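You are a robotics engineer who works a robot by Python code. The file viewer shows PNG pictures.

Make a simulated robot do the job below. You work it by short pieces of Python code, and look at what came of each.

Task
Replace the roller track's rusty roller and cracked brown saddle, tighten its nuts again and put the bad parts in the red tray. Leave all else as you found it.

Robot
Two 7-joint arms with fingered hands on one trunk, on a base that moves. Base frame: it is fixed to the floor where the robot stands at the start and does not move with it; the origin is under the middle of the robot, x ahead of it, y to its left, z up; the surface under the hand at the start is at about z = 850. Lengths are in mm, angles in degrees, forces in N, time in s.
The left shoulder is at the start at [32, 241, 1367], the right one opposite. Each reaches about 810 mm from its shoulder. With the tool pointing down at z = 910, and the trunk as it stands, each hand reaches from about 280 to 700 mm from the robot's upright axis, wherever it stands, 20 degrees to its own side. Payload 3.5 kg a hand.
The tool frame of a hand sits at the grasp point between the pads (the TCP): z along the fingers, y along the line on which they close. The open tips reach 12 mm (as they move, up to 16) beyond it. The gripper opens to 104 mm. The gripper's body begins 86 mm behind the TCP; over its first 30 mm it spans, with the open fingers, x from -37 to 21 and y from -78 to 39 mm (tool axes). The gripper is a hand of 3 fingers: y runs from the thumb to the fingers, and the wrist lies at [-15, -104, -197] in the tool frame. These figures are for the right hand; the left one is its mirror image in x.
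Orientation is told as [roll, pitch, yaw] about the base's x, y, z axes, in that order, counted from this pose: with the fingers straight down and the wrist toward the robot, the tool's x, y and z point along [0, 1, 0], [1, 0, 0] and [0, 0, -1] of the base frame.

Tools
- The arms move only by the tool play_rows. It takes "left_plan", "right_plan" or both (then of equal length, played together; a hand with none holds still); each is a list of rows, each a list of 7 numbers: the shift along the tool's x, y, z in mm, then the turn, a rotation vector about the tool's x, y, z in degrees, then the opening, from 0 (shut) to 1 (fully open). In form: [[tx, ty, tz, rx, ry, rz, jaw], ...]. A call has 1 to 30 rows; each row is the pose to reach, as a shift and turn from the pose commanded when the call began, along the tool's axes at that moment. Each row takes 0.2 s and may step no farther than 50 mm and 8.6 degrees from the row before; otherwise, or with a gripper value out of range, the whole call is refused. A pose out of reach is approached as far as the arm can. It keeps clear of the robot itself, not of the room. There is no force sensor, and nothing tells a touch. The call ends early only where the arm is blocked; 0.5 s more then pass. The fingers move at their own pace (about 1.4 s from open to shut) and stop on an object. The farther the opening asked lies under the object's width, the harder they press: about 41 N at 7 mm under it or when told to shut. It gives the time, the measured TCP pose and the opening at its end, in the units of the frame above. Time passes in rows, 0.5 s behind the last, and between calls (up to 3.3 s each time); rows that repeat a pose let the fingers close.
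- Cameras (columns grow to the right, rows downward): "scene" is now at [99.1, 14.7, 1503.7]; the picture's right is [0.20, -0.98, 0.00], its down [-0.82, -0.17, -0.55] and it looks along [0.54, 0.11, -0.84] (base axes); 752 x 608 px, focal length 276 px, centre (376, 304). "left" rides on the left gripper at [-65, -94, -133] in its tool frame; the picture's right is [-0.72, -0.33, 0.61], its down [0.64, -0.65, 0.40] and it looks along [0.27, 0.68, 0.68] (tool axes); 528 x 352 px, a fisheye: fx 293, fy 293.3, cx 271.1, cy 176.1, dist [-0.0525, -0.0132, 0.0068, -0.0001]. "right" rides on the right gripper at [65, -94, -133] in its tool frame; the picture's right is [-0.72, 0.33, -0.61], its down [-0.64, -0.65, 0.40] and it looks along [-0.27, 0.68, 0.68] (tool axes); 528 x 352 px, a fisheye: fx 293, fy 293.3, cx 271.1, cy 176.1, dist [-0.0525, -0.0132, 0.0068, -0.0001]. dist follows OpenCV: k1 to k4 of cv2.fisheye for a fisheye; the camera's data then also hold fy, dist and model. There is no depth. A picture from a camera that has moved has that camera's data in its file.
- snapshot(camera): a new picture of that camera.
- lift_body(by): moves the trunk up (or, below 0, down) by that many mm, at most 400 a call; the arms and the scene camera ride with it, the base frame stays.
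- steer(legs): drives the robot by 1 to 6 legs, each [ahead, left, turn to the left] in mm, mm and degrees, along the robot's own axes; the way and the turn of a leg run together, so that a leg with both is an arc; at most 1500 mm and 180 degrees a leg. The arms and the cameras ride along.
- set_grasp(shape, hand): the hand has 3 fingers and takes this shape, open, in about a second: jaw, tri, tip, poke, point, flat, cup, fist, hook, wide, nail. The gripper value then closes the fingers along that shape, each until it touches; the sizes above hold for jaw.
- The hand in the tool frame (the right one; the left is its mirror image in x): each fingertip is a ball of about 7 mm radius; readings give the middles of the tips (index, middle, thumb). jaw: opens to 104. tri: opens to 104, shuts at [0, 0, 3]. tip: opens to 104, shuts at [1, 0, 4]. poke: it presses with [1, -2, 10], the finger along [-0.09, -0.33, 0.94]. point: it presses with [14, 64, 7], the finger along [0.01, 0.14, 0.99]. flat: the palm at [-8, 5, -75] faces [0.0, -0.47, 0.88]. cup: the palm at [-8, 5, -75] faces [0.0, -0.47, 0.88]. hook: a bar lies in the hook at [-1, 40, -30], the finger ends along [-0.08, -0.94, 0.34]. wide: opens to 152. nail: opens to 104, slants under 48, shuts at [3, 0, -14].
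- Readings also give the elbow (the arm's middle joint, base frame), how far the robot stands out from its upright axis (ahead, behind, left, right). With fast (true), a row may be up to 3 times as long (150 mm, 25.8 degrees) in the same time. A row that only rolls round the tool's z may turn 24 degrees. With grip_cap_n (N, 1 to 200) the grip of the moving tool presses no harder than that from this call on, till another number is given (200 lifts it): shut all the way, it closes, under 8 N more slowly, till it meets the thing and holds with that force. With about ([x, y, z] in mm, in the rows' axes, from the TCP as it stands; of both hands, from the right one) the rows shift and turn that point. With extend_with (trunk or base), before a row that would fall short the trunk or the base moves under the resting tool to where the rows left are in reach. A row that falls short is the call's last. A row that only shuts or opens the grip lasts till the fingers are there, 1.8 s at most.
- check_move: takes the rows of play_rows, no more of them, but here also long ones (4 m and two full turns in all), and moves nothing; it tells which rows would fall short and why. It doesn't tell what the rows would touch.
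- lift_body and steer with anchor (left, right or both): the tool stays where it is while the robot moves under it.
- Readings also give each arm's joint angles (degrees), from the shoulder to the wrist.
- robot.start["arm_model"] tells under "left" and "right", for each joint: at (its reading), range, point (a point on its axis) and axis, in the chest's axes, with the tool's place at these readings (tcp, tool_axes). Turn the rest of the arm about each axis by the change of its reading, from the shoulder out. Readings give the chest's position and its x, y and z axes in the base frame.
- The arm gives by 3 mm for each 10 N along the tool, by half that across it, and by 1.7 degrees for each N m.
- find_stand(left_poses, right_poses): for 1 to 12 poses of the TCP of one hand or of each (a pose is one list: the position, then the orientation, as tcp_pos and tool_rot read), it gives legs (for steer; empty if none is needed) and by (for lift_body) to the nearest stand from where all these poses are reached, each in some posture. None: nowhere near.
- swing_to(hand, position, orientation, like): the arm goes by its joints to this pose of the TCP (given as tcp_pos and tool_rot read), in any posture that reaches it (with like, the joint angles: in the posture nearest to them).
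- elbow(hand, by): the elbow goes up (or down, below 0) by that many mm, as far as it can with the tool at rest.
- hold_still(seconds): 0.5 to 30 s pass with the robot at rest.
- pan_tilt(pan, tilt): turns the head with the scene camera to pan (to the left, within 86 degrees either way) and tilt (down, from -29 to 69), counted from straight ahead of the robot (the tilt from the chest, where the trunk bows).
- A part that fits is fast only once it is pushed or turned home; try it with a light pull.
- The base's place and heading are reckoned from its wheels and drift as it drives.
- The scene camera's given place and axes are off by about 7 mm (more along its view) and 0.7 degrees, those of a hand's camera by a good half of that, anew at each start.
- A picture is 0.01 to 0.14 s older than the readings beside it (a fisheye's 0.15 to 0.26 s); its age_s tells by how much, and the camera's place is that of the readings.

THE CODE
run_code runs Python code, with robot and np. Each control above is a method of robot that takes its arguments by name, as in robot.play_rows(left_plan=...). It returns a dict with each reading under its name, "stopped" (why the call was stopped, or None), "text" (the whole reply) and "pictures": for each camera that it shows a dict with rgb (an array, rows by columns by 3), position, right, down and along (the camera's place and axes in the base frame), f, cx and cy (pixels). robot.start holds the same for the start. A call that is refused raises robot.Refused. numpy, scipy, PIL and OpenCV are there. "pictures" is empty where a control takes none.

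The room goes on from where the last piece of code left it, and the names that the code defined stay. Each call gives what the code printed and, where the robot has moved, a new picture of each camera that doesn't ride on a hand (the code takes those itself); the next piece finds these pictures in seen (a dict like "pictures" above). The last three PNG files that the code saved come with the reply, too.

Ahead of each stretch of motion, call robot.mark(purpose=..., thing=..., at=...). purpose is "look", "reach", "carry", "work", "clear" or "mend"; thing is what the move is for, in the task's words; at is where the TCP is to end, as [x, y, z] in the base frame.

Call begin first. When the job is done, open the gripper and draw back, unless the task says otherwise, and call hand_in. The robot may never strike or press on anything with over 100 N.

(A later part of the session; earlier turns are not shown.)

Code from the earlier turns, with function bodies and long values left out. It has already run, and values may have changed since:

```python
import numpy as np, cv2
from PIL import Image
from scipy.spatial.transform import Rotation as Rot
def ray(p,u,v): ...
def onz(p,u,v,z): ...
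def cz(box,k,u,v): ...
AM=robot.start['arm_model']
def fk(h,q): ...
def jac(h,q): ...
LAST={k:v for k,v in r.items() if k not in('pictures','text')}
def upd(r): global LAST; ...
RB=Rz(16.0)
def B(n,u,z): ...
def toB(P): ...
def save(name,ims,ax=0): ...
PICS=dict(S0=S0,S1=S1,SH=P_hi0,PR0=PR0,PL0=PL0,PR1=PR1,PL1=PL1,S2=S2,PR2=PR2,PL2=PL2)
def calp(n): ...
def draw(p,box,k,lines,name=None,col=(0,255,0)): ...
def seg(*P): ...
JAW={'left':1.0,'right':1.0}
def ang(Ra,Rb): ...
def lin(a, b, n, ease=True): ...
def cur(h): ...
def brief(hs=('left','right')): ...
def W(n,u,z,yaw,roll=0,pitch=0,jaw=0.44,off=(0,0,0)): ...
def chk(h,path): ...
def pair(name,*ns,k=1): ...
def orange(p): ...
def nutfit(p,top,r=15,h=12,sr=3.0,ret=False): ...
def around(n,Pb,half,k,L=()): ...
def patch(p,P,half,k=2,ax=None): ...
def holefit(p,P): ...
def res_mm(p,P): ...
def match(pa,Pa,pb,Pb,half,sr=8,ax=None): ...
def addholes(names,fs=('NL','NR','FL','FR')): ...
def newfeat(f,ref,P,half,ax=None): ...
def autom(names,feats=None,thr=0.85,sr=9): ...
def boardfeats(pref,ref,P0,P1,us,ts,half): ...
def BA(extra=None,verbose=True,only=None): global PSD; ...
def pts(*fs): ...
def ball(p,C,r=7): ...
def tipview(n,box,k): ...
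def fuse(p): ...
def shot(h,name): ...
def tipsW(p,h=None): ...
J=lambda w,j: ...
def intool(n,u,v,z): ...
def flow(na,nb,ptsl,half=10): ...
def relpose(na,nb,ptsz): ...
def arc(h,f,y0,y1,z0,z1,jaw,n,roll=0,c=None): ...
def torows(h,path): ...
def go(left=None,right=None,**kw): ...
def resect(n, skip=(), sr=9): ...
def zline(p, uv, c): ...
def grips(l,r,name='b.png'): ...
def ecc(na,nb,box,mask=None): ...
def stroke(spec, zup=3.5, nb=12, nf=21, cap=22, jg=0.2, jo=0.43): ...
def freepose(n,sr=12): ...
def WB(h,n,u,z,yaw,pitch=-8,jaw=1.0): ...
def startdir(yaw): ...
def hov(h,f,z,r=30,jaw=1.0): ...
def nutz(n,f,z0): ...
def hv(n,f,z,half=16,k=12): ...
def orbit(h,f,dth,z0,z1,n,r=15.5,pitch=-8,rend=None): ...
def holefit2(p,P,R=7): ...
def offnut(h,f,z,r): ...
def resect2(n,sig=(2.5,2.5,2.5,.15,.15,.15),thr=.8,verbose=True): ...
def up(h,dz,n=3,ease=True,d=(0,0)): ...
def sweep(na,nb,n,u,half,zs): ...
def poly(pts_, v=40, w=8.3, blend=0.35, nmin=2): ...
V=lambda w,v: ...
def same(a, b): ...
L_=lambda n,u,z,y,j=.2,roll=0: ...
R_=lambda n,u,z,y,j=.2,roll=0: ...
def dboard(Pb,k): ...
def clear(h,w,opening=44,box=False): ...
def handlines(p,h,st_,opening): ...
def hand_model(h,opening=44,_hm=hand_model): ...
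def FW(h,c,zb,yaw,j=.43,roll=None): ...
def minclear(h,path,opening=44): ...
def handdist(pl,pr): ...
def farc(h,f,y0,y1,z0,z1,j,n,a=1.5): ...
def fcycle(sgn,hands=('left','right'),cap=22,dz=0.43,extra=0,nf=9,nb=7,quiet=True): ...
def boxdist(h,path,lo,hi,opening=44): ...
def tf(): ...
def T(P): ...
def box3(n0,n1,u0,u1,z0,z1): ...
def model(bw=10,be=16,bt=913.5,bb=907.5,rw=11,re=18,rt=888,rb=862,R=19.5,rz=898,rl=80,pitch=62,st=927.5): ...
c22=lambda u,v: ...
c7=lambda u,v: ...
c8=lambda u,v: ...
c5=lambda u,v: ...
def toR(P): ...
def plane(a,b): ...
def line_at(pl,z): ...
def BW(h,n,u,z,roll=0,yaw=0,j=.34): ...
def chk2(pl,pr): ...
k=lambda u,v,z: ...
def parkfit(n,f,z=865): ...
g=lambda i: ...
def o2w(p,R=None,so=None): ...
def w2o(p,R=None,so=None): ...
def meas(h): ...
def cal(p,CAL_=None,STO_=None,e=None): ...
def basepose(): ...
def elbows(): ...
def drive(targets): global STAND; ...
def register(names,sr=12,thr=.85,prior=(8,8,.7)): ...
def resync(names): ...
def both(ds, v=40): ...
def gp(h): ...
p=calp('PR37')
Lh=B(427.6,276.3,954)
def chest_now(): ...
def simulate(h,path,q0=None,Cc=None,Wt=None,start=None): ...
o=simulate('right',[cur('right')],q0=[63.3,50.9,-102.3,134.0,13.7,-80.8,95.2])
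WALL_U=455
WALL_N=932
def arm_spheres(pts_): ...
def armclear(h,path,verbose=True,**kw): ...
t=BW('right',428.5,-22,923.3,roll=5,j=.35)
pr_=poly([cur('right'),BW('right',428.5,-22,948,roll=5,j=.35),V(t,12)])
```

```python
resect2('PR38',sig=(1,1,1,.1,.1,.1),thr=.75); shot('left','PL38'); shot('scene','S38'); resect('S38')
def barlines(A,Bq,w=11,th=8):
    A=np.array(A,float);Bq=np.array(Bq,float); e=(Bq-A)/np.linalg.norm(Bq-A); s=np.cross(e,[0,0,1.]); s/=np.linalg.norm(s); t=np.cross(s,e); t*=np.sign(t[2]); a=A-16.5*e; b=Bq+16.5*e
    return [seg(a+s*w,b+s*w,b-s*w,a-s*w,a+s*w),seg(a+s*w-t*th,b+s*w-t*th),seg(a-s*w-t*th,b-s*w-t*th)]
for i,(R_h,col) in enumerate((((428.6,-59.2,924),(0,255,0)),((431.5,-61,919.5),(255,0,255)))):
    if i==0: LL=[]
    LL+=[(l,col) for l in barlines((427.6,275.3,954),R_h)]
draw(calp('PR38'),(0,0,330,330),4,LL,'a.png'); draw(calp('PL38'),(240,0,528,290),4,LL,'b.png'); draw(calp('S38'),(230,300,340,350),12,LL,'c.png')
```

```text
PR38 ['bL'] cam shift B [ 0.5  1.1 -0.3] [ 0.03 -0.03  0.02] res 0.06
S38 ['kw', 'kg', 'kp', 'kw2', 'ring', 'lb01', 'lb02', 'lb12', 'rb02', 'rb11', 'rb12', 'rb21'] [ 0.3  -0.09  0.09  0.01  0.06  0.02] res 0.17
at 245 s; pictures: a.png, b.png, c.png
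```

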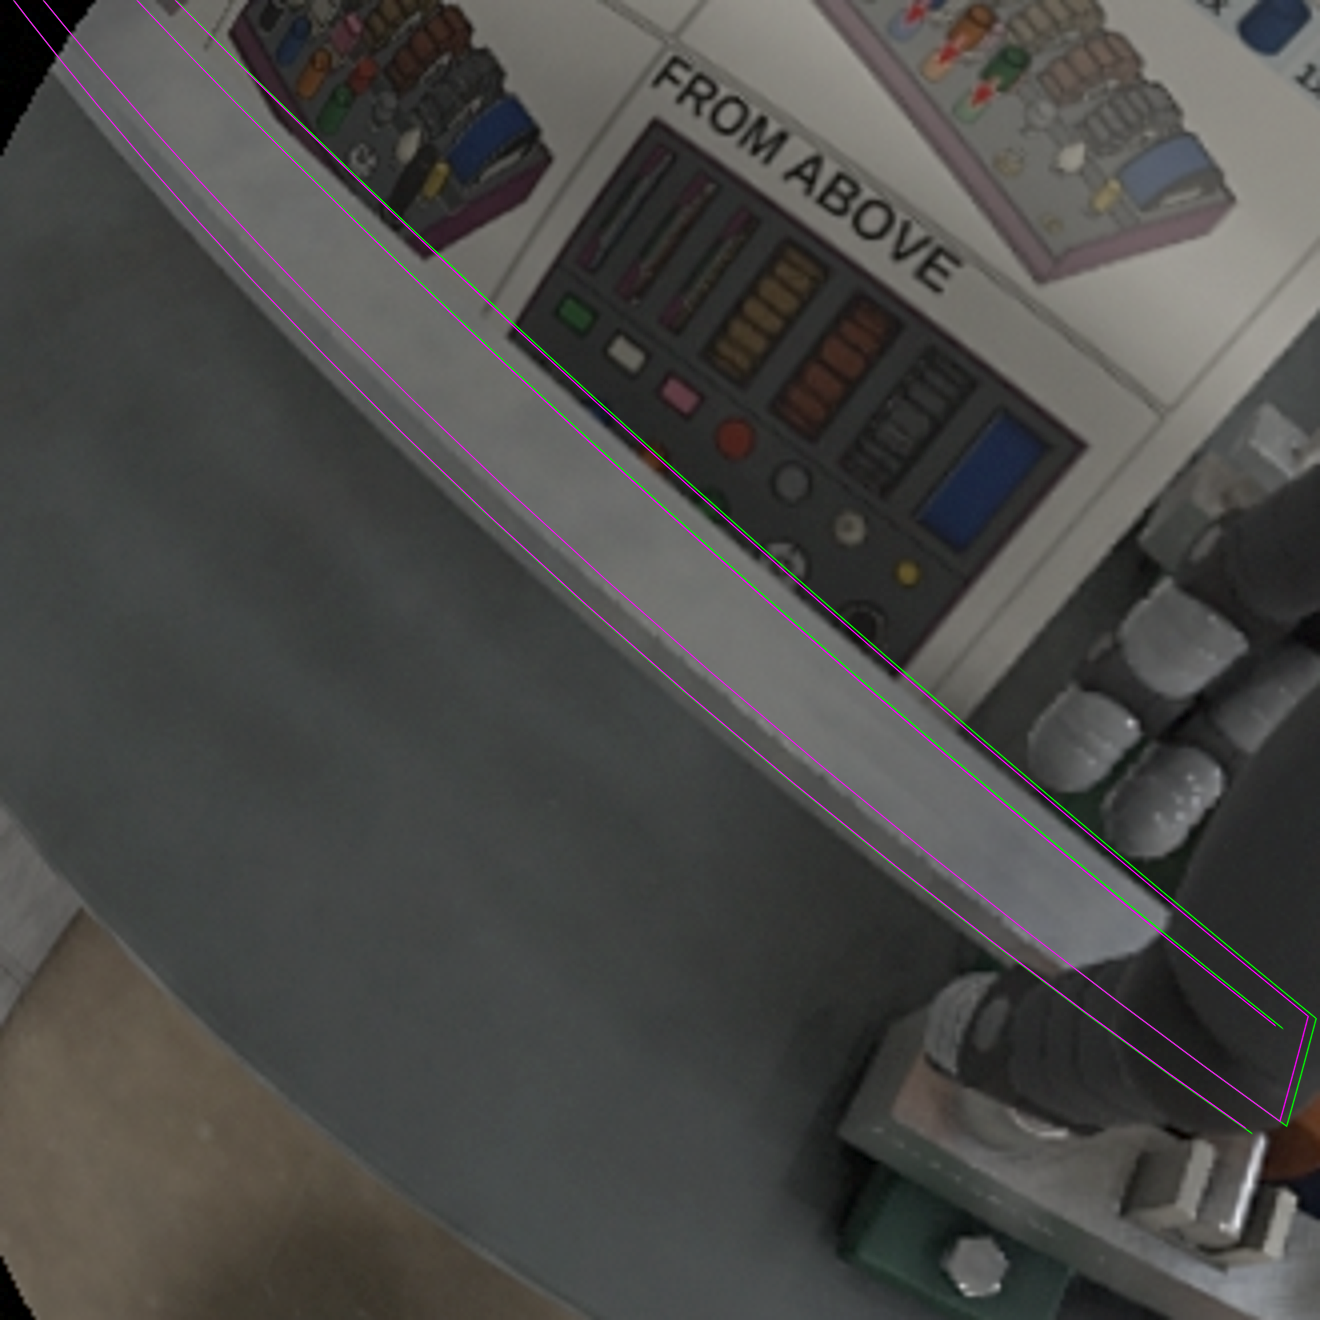

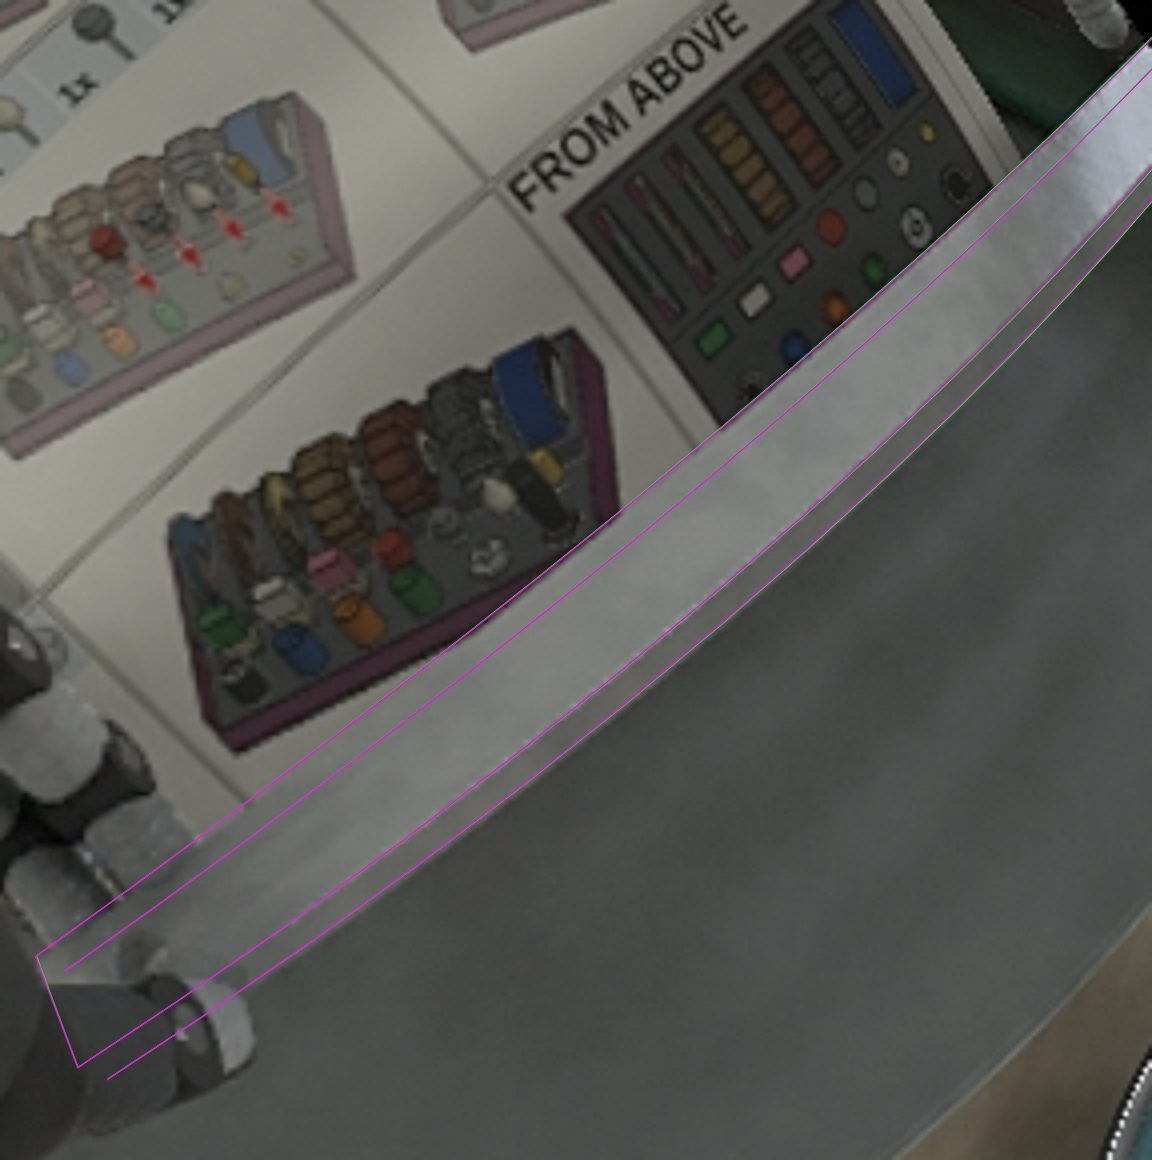

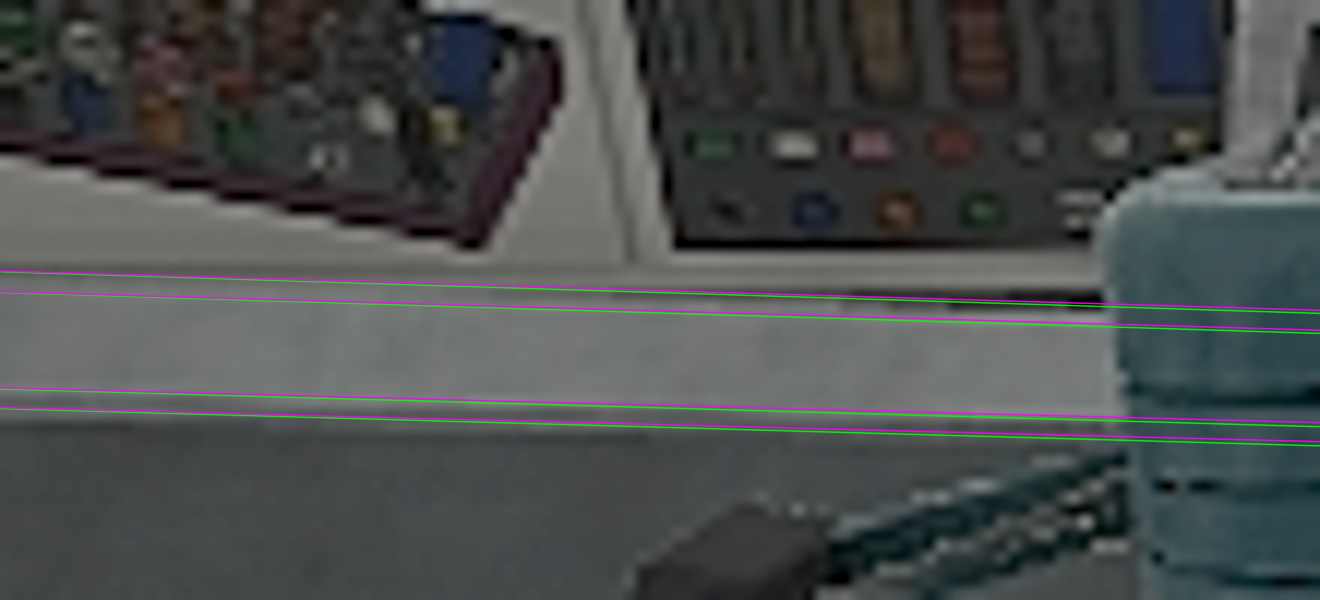

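```python
t=BW('right',429,-22,921.3,roll=5,j=.35)
go(right=[t,J(t,.1)],grip_cap_n=25)
t2=BW('right',427.8,-24,949.5,roll=0,j=.1)
go(right=lin(cur('right'),t2,5))
r=upd(robot.elbow(hand='left',by=-80)); print(r['stopped'],elbows(),LAST['left_joint angles']); brief()
shot('left','PL39'); shot('right','PR39'); grips('PL39','PR39')
g0=gp('right'); gl=gp('left'); print(g0,gl)
d=np.array([430,42,0])-g0*[1,1,0]
pl_,pr_=both([(d[0],d[1],0),(d[0],d[1],875-g0[2]),(d[0],d[1],858.5-g0[2],8)],v=30)
armclear('left',pl_); armclear('right',pr_); chk2(pl_,pr_)
```

```text
t 246.4
  right B [429.2 -20.6 924.9] rot [ 4.8  0.1 -0.2] err [ 0.5 -1.1 -0.2] [-0.2   0.1  -0.19] w 19.6 tips [[5.4, 15.4, 4.2], [-9.9, 16.0, 3.1], [-0.2, -14.3, 2.5]]
t 247.8
  right B [427.2 -21.5 953.2] rot [ 0.1 -0.1 -0.2] err [-0.3 -0.3  0.1] [ 0.1  -0.1  -0.19] w 18.6 tips [[5.4, 15.4, 4.2], [-11.2, 17.3, 2.3], [-0.2, -14.3, 2.5]]
None {'left': [57.0, 284.0, 1053.0], 'right': [351.0, -317.0, 1160.0]} [-11.8, 23.4, 16.5, 126.7, 28.3, -77.8, 1.6]
  left B [426.3 271.6 953.4] rot [-0.2 -0.2 -0.4] err [-1.   0.1 -0.3] [0. 0. 0.] w 15.6 tips [[-4.7, 14.4, 4.0], [11.2, 15.1, 5.0], [0.0, -16.1, 3.6]]
  right B [427.3 -21.6 953.1] rot [ 0.1 -0.  -0.1] err [-0.2 -0.4  0. ] [ 0.1  -0.   -0.09] w 19.0 tips [[5.4, 15.4, 4.2], [-11.2, 17.3, 2.3], [-0.2, -14.3, 2.5]]
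[427.8 -24.  949.5] [427.66599799 274.00164579 950.09236448]
 arm left {'wallL': (62, 8), 'bench': (92, 8)} ik err 0.2 end elbow [  53.  287. 1058.] q [-13.  24.  20. 105.  36. -59. -13.]
 arm right {'bench': (92, 8)} ik err 0.2 end elbow [ 316. -241. 1132.] q [  52.  -11. -101.   74.   14.  -83.   99.]
every row is in reach
at 249 s; pictures: scene, b.png
```

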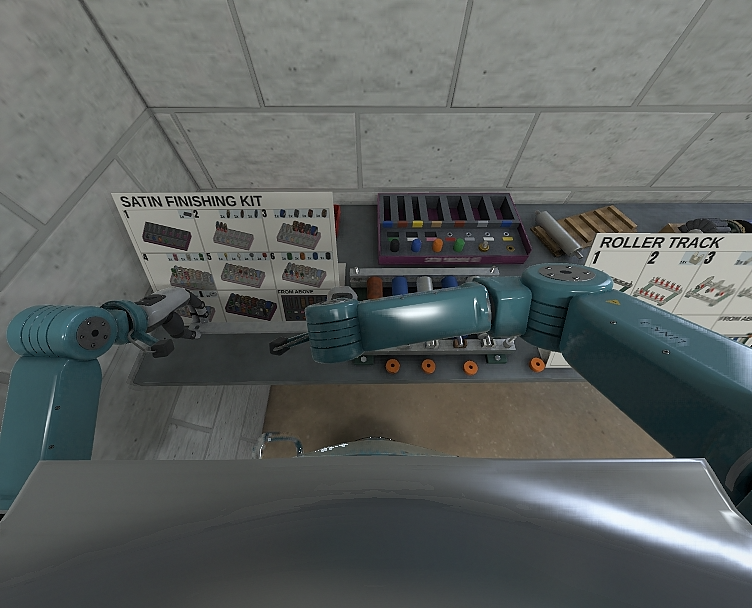

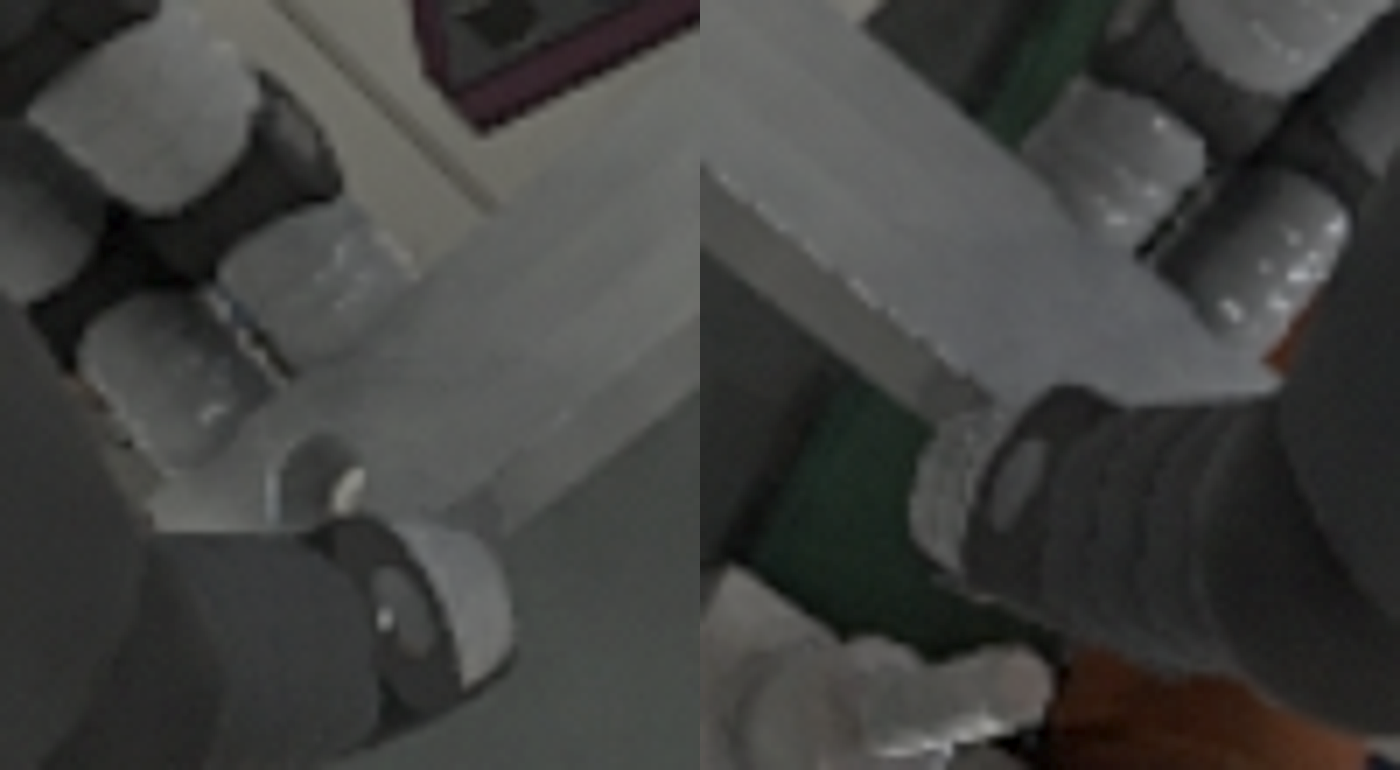

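```python
robot.mark(purpose='carry',thing='near hold-down bar',at=pr_[-1][0].round().tolist())
go(pl_,pr_); print(elbows(),LAST['stands out'])
shot('left','PL40'); shot('right','PR40'); grips('PL40','PR40')
```

```text
t 251.2
  left B [429.3 338.8 861.8] rot [-0.2 -0.2 -0.4] err [-0.2  1.3 -0.9] [0. 0. 0.] w 16.3 tips [[-4.7, 14.4, 4.0], [11.2, 15.1, 5.0], [0.0, -16.1, 3.6]]
  right B [430.4  44.3 862.4] rot [ 0.1  0.  -0.2] err [ 0.7 -0.5  0.3] [ 0.1  -0.   -0.19] w 19.0 tips [[5.7, 16.8, 3.2], [-10.8, 15.6, 3.1], [-0.2, -14.3, 2.5]]
{'left': [53.0, 287.0, 1058.0], 'right': [295.0, -244.0, 1108.0]} [424.0, 240.0, 482.0, 301.0]
at 251 s; pictures: scene, b.png
```

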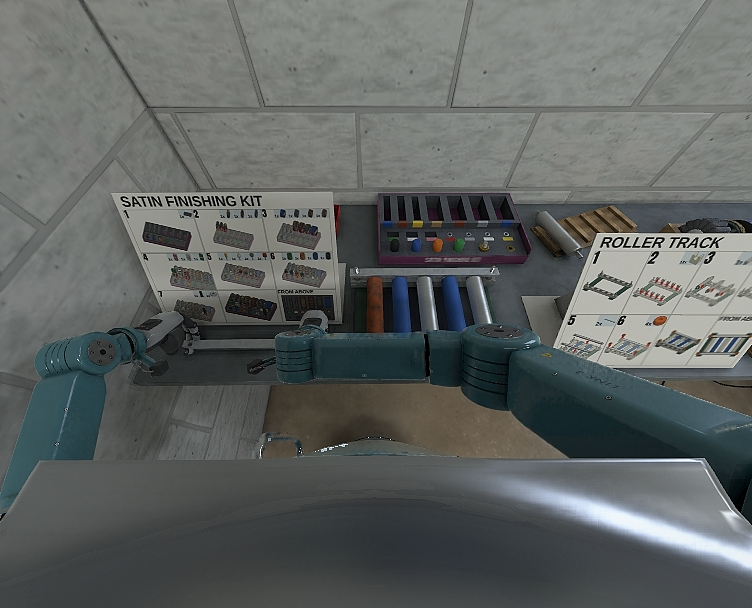

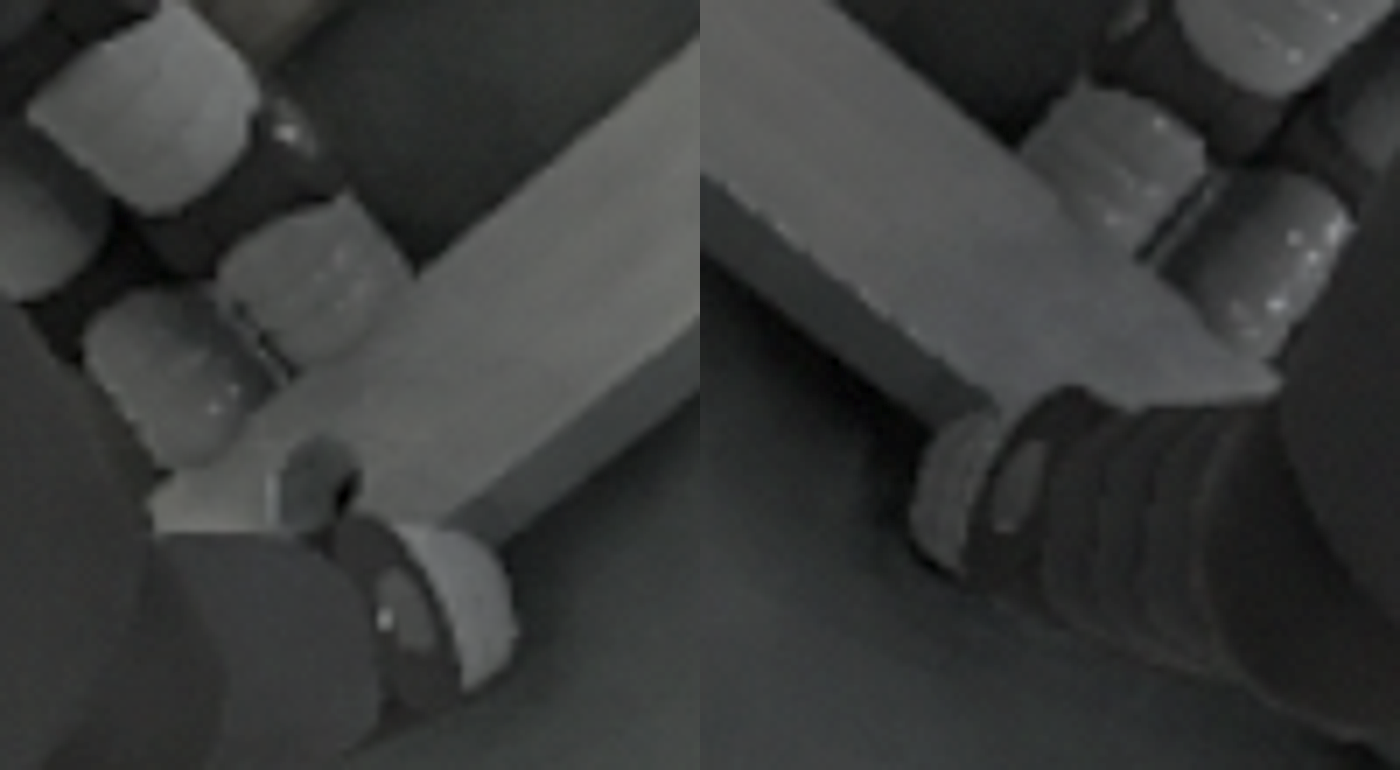

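```python
def sgo(left=None,right=None,opening=40,amin=12,hmin=4,dry=False,**kw):
    ok=True
    for h,p in (('left',left),('right',right)):
        if not p: continue
        m,_=armclear(h,p); i,c=minclear(h,p,opening)
        P_,R_m=hand_model(h,opening); wl=min(min((WALL_U-((w[0]+P_@w[1].T)@RB)[:,1]-R_m).min(),(WALL_N-((w[0]+P_@w[1].T)@RB)[:,0]-R_m).min()) for w in p)
        print('  hand',h,'rows',len(p),'board',i,c,'wall %.0f'%wl)
        if m<amin or c[0]<hmin or wl<10: ok=False
    if left and right:
        n=max(len(left),len(right)); hd=handdist(left+[left[-1]]*(n-len(left)),right+[right[-1]]*(n-len(right))).min(); print('  hands apart',hd)
        if hd<20: ok=False
    if not ok: raise RuntimeError('too close')
    if dry: return
    r=go(left,right,**kw); print(elbows()); return r
a=up('left',-1.5,1); b=up('right',-1.5,1)
go(a+[J(a[-1],.33)],b+[J(b[-1],.33)],quiet=True)
shot('left','PL41'); shot('right','PR41')
gl,gr=gp('left'),gp('right')
pl_=poly([cur('left'),BW('left',gl[0],gl[1],955,j=.35),BW('left',445,-55,965,9,j=.35),BW('left',598.8,-50,960,9,j=.35),BW('left',598.8,-42.8,945,9,j=.35)])
pr_=poly([cur('right'),BW('right',gr[0],gr[1],955,j=.35),BW('right',445,-350,965,0,j=.35),BW('right',599.3,-372,960,0,j=.35),BW('right',599.3,-378,945,0,j=.35)])
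pl_,pr_=same(pl_,pr_)
robot.mark(purpose='reach',thing='far hold-down bar',at=BW('right',599.3,-378,908)[0].round().tolist())
sgo(pl_,pr_,opening=36)
shot('left','PL42'); shot('right','PR42'); shot('scene','S42'); register(['S42','PL42','PR42','S35'],sr=6)
M=model(bw=11,be=16,bt=911.5,bb=903.5,rw=12,re=16.5,rt=886,rb=861,R=18.7,rz=896.5,rl=77,pitch=61,st=926.5)
save('a.png',[draw(calp('PL42'),(220,100,480,352),3,M),draw(calp('PR42'),(60,100,320,352),3,M)],1); grips('PL41','PR41')
```

```text
arm left {'wallL': (62, 0), 'boardL': (106, 18), 'bench': (107, 0)} ik err 0.1 end elbow [ 257.   72. 1081.] q [ 30. -14. -26.  79. -23. -80.  25.]
  hand left rows 19 board 18 (19.6, [21.0, 5.0, -105.0]) wall 48
 arm right {'boardR': (46, 18), 'bench': (107, 0)} ik err 0.2 end elbow [ 274. -547. 1217.] q [ 59.  52. -77.  94.  39. -52.  55.]
  hand right rows 19 board 0 (23.5, [7.0, 38.0, -18.0]) wall 278
  hands apart 102.0
t 257.1
  left B [600.  -46.4 947.6] rot [ 8.9 -0.1  0.2] err [ 1.5 -0.6 -0.6] [-0.1  -0.1   0.21] w 35.6 tips [[-5.7, 24.5, 3.7], [11.3, 25.2, 4.2], [0.1, -27.4, 3.1]]
  right B [ 599.1 -375.2  948. ] rot [ 0.1  0.1 -0.1] err [ 0.1  0.  -0.6] [ 0.1   0.1  -0.09] w 35.4 tips [[5.9, 24.8, 3.4], [-10.5, 25.0, 3.8], [0.2, -25.3, 3.2]]
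{'left': [294.0, 128.0, 1096.0], 'right': [276.0, -547.0, 1224.0]}
stand 2 [-0.18  0.42  0.01] -> [ 0.1  -0.7  -0.04] sd [0.45 0.49 0.06] {'S42': 10, 'PR42': 1, 'S35': 12} med res 0.15 base (np.float64(63.3), np.float64(-84.8), np.float64(-0.34))
at 257 s; pictures: scene, a.png, b.png
```

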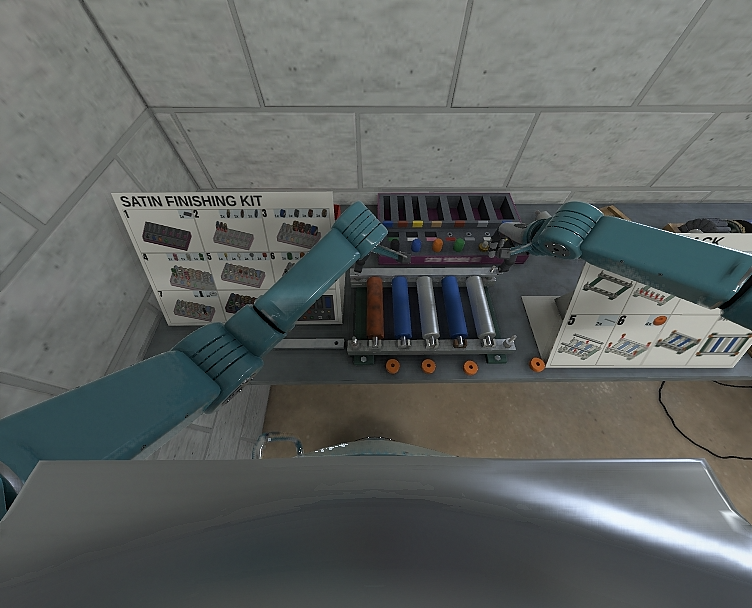

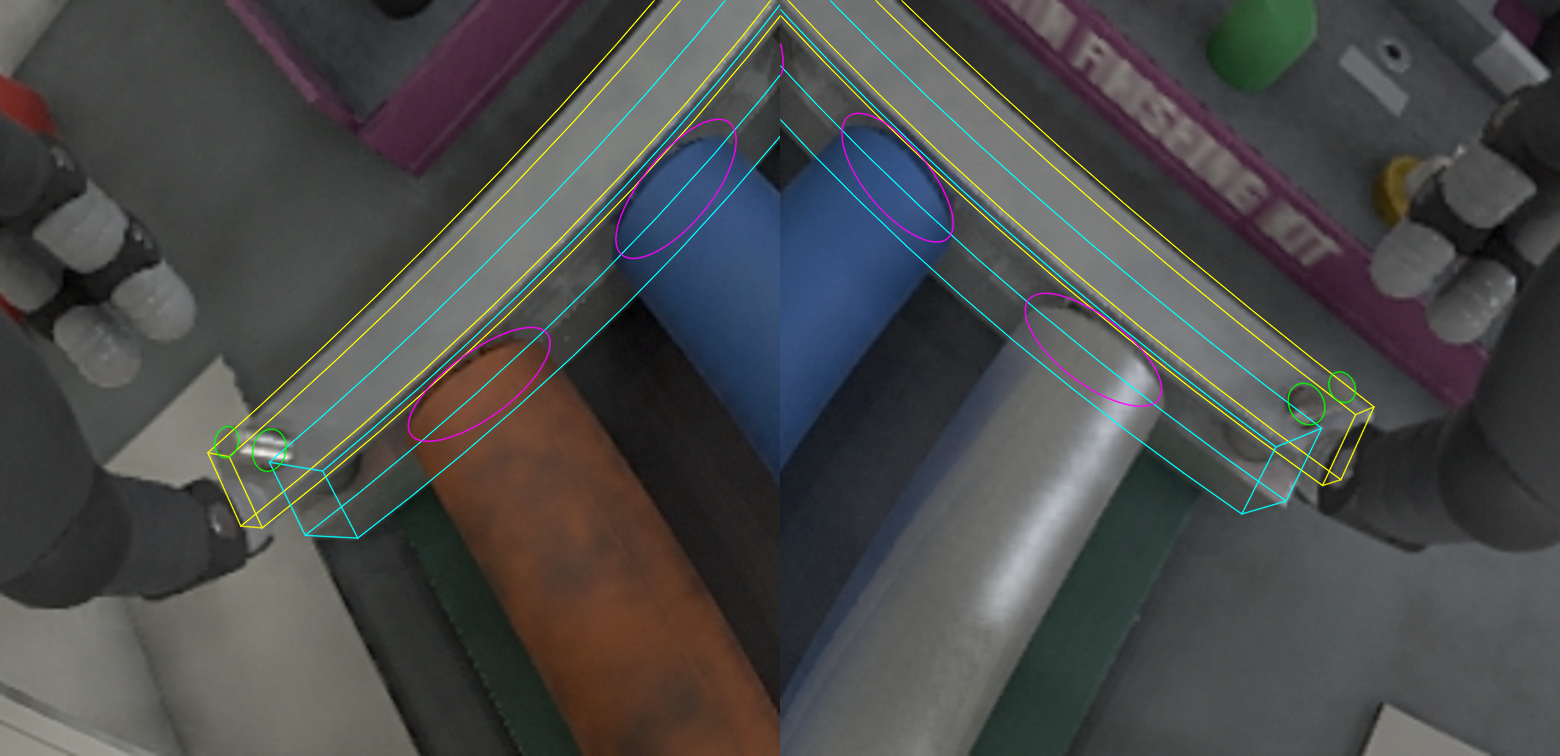

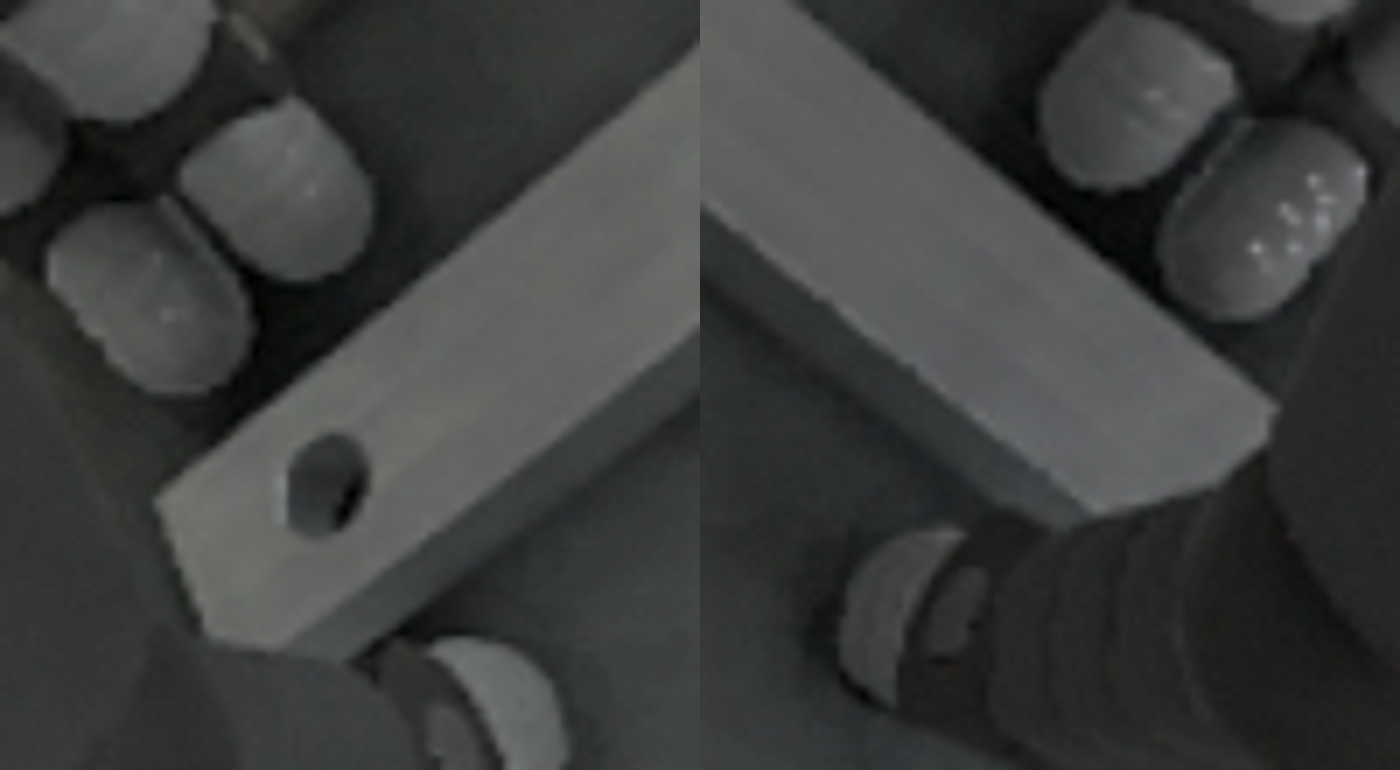

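```python
a=BW('left',599.2,-42.5,907.5,9,j=.35); b=BW('right',600,-378.2,907.7,0,j=.35)
sgo(lin(cur('left'),a,4)+[J(a,.1)],lin(cur('right'),b,4)+[J(b,.1)],opening=30,grip_cap_n=25)
robot.mark(purpose='carry',thing='far hold-down bar',at=BW('right',430,4,864)[0].round().tolist())
sgo(up('left',36,5),up('right',36,5),opening=22)
shot('left','PL43'); shot('right','PR43'); pair('a.png','PL43','PR43',k=1.5); grips('PL43','PR43')
g0=gp('right'); d=np.array([430,4,0])-g0*[1,1,0]
pl_,pr_=both([(-70,-5,8),(d[0]+15,10,8),(d[0],d[1],8),(d[0],d[1],882-g0[2]),(d[0],d[1],864.5-g0[2],8)],v=35)
sgo(pl_,pr_,opening=22,dry=True)
```

```text
arm left {'boardL': (89, 4), 'bench': (103, 4)} ik err 0.2 end elbow [ 288.  127. 1089.] q [ 37.  -1. -45.  74.  -8. -78.  42.]
  hand left rows 5 board 0 (20.7, [21.0, 5.0, -105.0]) wall 280
 arm right {'boardR': (35, 4)} ik err 0.1 end elbow [ 278. -538. 1205.] q [ 58.  50. -81.  88.  35. -47.  57.]
  hand right rows 5 board 3 (25.4, [-15.0, -104.0, -197.0]) wall 280
  hands apart 141.0
t 259.5
  left B [598.9 -44.3 910.5] rot [ 8.8 -0.2  0.2] err [-0.   1.2 -0.2] [-0.2  -0.2   0.16] w 16.1 tips [[-6.4, 14.5, 4.7], [11.2, 14.7, 2.9], [-0.2, -17.0, 3.0]]
  right B [ 599.9 -376.7  909.1] rot [ 0.1  0.  -0.1] err [ 0.2 -1.3 -2.2] [ 0.1  -0.   -0.14] w 19.3 tips [[3.6, 15.5, 3.5], [-12.5, 17.0, 2.8], [-1.1, -16.0, 1.9]]
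{'left': [286.0, 126.0, 1092.0], 'right': [276.0, -537.0, 1206.0]}
 arm left {'boardL': (91, 0), 'bench': (103, 0)} ik err 0.1 end elbow [ 294.  128. 1094.] q [ 39.  -1. -44.  79.  -7. -84.  40.]
  hand left rows 5 board 4 (19.3, [21.0, 5.0, -105.0]) wall 283
 arm right {'boardR': (36, 0)} ik err 0.2 end elbow [ 276. -548. 1220.] q [ 61.  52. -79.  93.  39. -51.  56.]
  hand right rows 5 board 0 (26.0, [-15.0, -104.0, -197.0]) wall 282
  hands apart 142.0
t 260.8
  left B [598.8 -45.2 947.2] rot [ 8.8 -0.2  0.2] err [-0.1  0.4  0.5] [-0.2  -0.2   0.16] w 16.0 tips [[-6.4, 14.5, 4.7], [11.2, 14.7, 2.9], [-0.2, -17.0, 3.0]]
  right B [ 599.9 -376.6  946.5] rot [ 0.1  0.  -0.1] err [ 0.2 -1.2 -0.8] [ 0.1  -0.   -0.14] w 19.1 tips [[3.6, 15.5, 3.5], [-12.5, 17.0, 2.8], [-1.1, -16.0, 1.9]]
{'left': [288.0, 127.0, 1095.0], 'right': [274.0, -546.0, 1217.0]}
 arm left {'wallL': (-43, 15), 'boardL': (117, 0), 'bench': (97, 2)} ik err 0.2 end elbow [  73.  404. 1155.] q [-16.  56. -10. 110.  19. -46.  35.]
  hand left rows 21 board 0 (19.2, [21.0, 18.0, -98.0]) wall 81
 arm right {'boardR': (51, 0), 'bench': (98, 20)} ik err 0.2 end elbow [ 300. -285. 1103.] q [ 45.  -3. -91.  84.   5. -87.  91.]
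  hand right rows 21 board 20 (25.1, [7.0, 30.0, -18.0]) wall 296
  hands apart 142.0
Traceback (most recent call last):
  File "code89", line 9, in <module>
    sgo(pl_,pr_,opening=22,dry=True)
    ~~~^^^^^^^^^^^^^^^^^^^^^^^^^^^^^
  File "code88", line 13, in sgo
    if not ok: raise RuntimeError('too close')
               ^^^^^^^^^^^^^^^^^^^^^^^^^^^^^^^
RuntimeError: too close
at 261 s; pictures: scene, a.png, b.png
```

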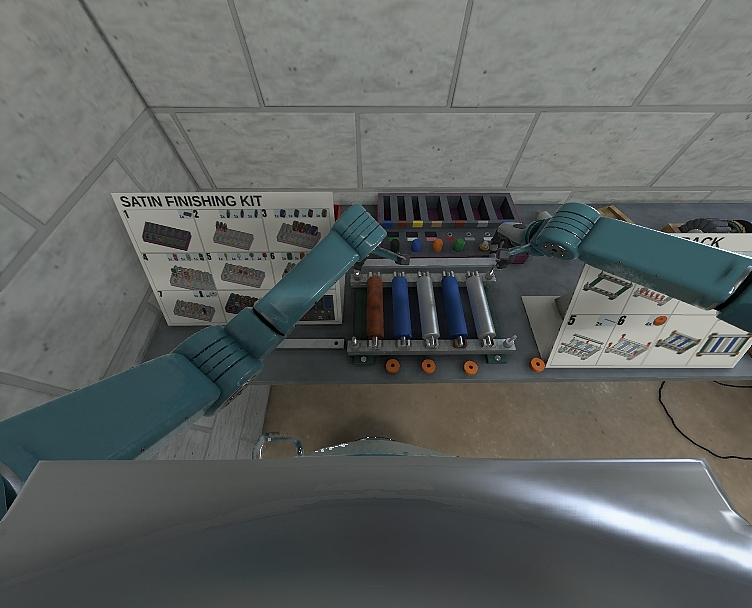

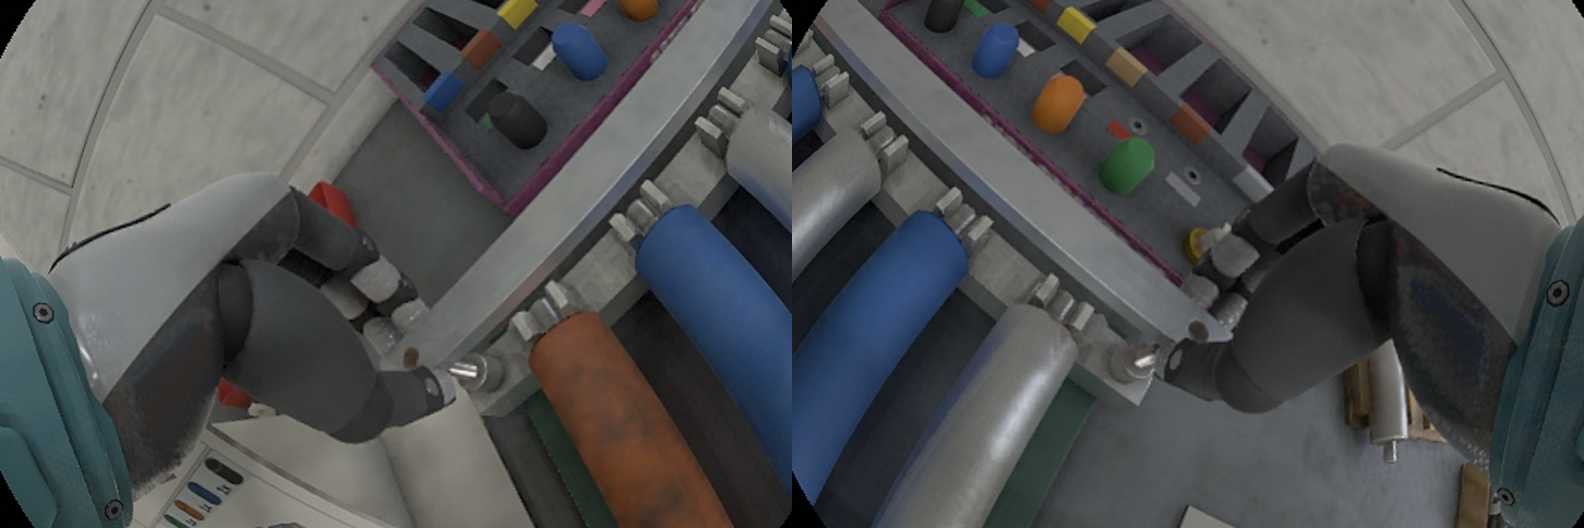

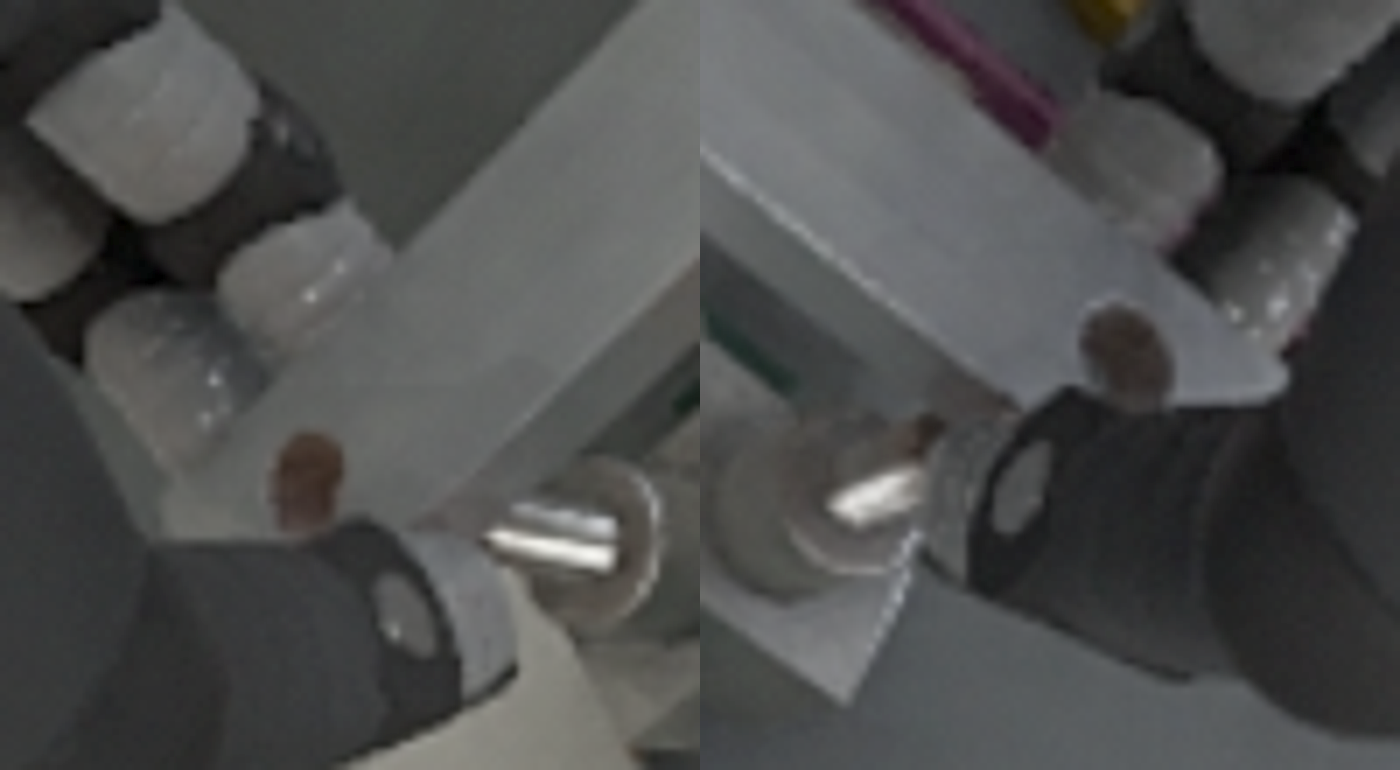

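```python
import inspect
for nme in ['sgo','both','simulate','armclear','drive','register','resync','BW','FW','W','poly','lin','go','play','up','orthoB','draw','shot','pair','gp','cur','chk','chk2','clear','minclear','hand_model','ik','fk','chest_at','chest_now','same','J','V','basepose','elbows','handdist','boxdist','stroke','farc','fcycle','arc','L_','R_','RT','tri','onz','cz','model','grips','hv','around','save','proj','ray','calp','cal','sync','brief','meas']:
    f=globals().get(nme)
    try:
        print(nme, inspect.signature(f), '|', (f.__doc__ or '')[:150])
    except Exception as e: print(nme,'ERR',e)
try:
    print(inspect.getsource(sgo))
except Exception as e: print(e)
print(gp('left'),gp('right'))
brief()
```

```text
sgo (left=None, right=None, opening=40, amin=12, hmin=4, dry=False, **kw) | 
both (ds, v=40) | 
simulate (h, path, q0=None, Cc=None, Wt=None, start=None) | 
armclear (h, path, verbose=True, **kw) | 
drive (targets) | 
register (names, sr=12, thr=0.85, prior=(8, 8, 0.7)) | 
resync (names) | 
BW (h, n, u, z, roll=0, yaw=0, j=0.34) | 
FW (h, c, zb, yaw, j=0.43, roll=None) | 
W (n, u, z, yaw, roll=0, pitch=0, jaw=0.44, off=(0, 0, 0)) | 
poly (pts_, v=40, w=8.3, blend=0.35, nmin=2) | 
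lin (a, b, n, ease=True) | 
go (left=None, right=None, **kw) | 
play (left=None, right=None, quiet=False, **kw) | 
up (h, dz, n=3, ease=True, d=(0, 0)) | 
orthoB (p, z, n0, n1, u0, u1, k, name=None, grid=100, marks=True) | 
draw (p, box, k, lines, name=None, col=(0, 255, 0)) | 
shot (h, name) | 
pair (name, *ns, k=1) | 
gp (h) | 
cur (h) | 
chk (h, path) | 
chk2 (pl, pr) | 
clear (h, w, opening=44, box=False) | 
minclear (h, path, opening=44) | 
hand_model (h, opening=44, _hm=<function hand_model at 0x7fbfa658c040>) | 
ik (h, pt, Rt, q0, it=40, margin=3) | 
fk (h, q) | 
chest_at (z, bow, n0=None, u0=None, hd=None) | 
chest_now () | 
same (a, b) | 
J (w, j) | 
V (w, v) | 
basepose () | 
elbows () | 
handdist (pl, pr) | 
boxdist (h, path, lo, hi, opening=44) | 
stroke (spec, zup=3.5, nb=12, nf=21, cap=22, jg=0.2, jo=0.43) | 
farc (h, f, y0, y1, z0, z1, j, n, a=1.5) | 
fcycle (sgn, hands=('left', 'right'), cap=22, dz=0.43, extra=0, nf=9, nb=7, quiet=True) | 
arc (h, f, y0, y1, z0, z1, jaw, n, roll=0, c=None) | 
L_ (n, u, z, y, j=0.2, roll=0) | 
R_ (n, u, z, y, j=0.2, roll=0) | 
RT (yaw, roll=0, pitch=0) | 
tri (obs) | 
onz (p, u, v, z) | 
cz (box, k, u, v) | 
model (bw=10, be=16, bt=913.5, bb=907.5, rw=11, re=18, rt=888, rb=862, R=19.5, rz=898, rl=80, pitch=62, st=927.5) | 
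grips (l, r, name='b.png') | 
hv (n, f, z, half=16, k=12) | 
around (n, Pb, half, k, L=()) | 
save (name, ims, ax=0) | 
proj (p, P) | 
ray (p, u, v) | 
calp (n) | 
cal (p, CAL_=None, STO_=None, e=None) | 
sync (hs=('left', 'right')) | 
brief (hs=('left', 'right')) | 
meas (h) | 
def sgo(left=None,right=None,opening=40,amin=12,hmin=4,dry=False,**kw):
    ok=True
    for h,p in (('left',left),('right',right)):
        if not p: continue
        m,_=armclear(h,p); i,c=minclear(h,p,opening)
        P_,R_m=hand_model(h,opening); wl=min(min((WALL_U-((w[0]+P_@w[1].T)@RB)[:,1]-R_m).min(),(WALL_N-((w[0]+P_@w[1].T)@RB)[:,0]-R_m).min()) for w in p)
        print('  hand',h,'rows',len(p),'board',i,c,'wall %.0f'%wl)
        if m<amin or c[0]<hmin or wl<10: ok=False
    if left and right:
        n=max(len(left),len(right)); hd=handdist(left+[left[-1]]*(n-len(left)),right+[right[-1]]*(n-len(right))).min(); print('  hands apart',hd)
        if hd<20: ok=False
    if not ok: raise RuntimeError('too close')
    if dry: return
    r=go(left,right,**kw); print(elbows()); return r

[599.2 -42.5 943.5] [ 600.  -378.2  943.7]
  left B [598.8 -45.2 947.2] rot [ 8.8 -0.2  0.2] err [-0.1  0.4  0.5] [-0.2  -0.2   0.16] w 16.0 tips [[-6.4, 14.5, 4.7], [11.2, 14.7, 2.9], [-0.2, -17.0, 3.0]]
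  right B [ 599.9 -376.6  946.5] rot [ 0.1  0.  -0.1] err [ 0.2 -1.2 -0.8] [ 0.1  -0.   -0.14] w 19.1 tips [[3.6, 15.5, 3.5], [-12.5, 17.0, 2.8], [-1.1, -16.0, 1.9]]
at 261 s; pictures: none, as the robot has not moved
```

```python
shot('scene','S44'); shot('left','PL44'); shot('right','PR44')
Image.fromarray(cv2.resize(PICS['S44']['rgb'],None,fx=2,fy=2,interpolation=cv2.INTER_CUBIC)).save('a.png')
pair('b.png','PL44','PR44',k=2)
```

```text
at 261 s; pictures: a.png
```

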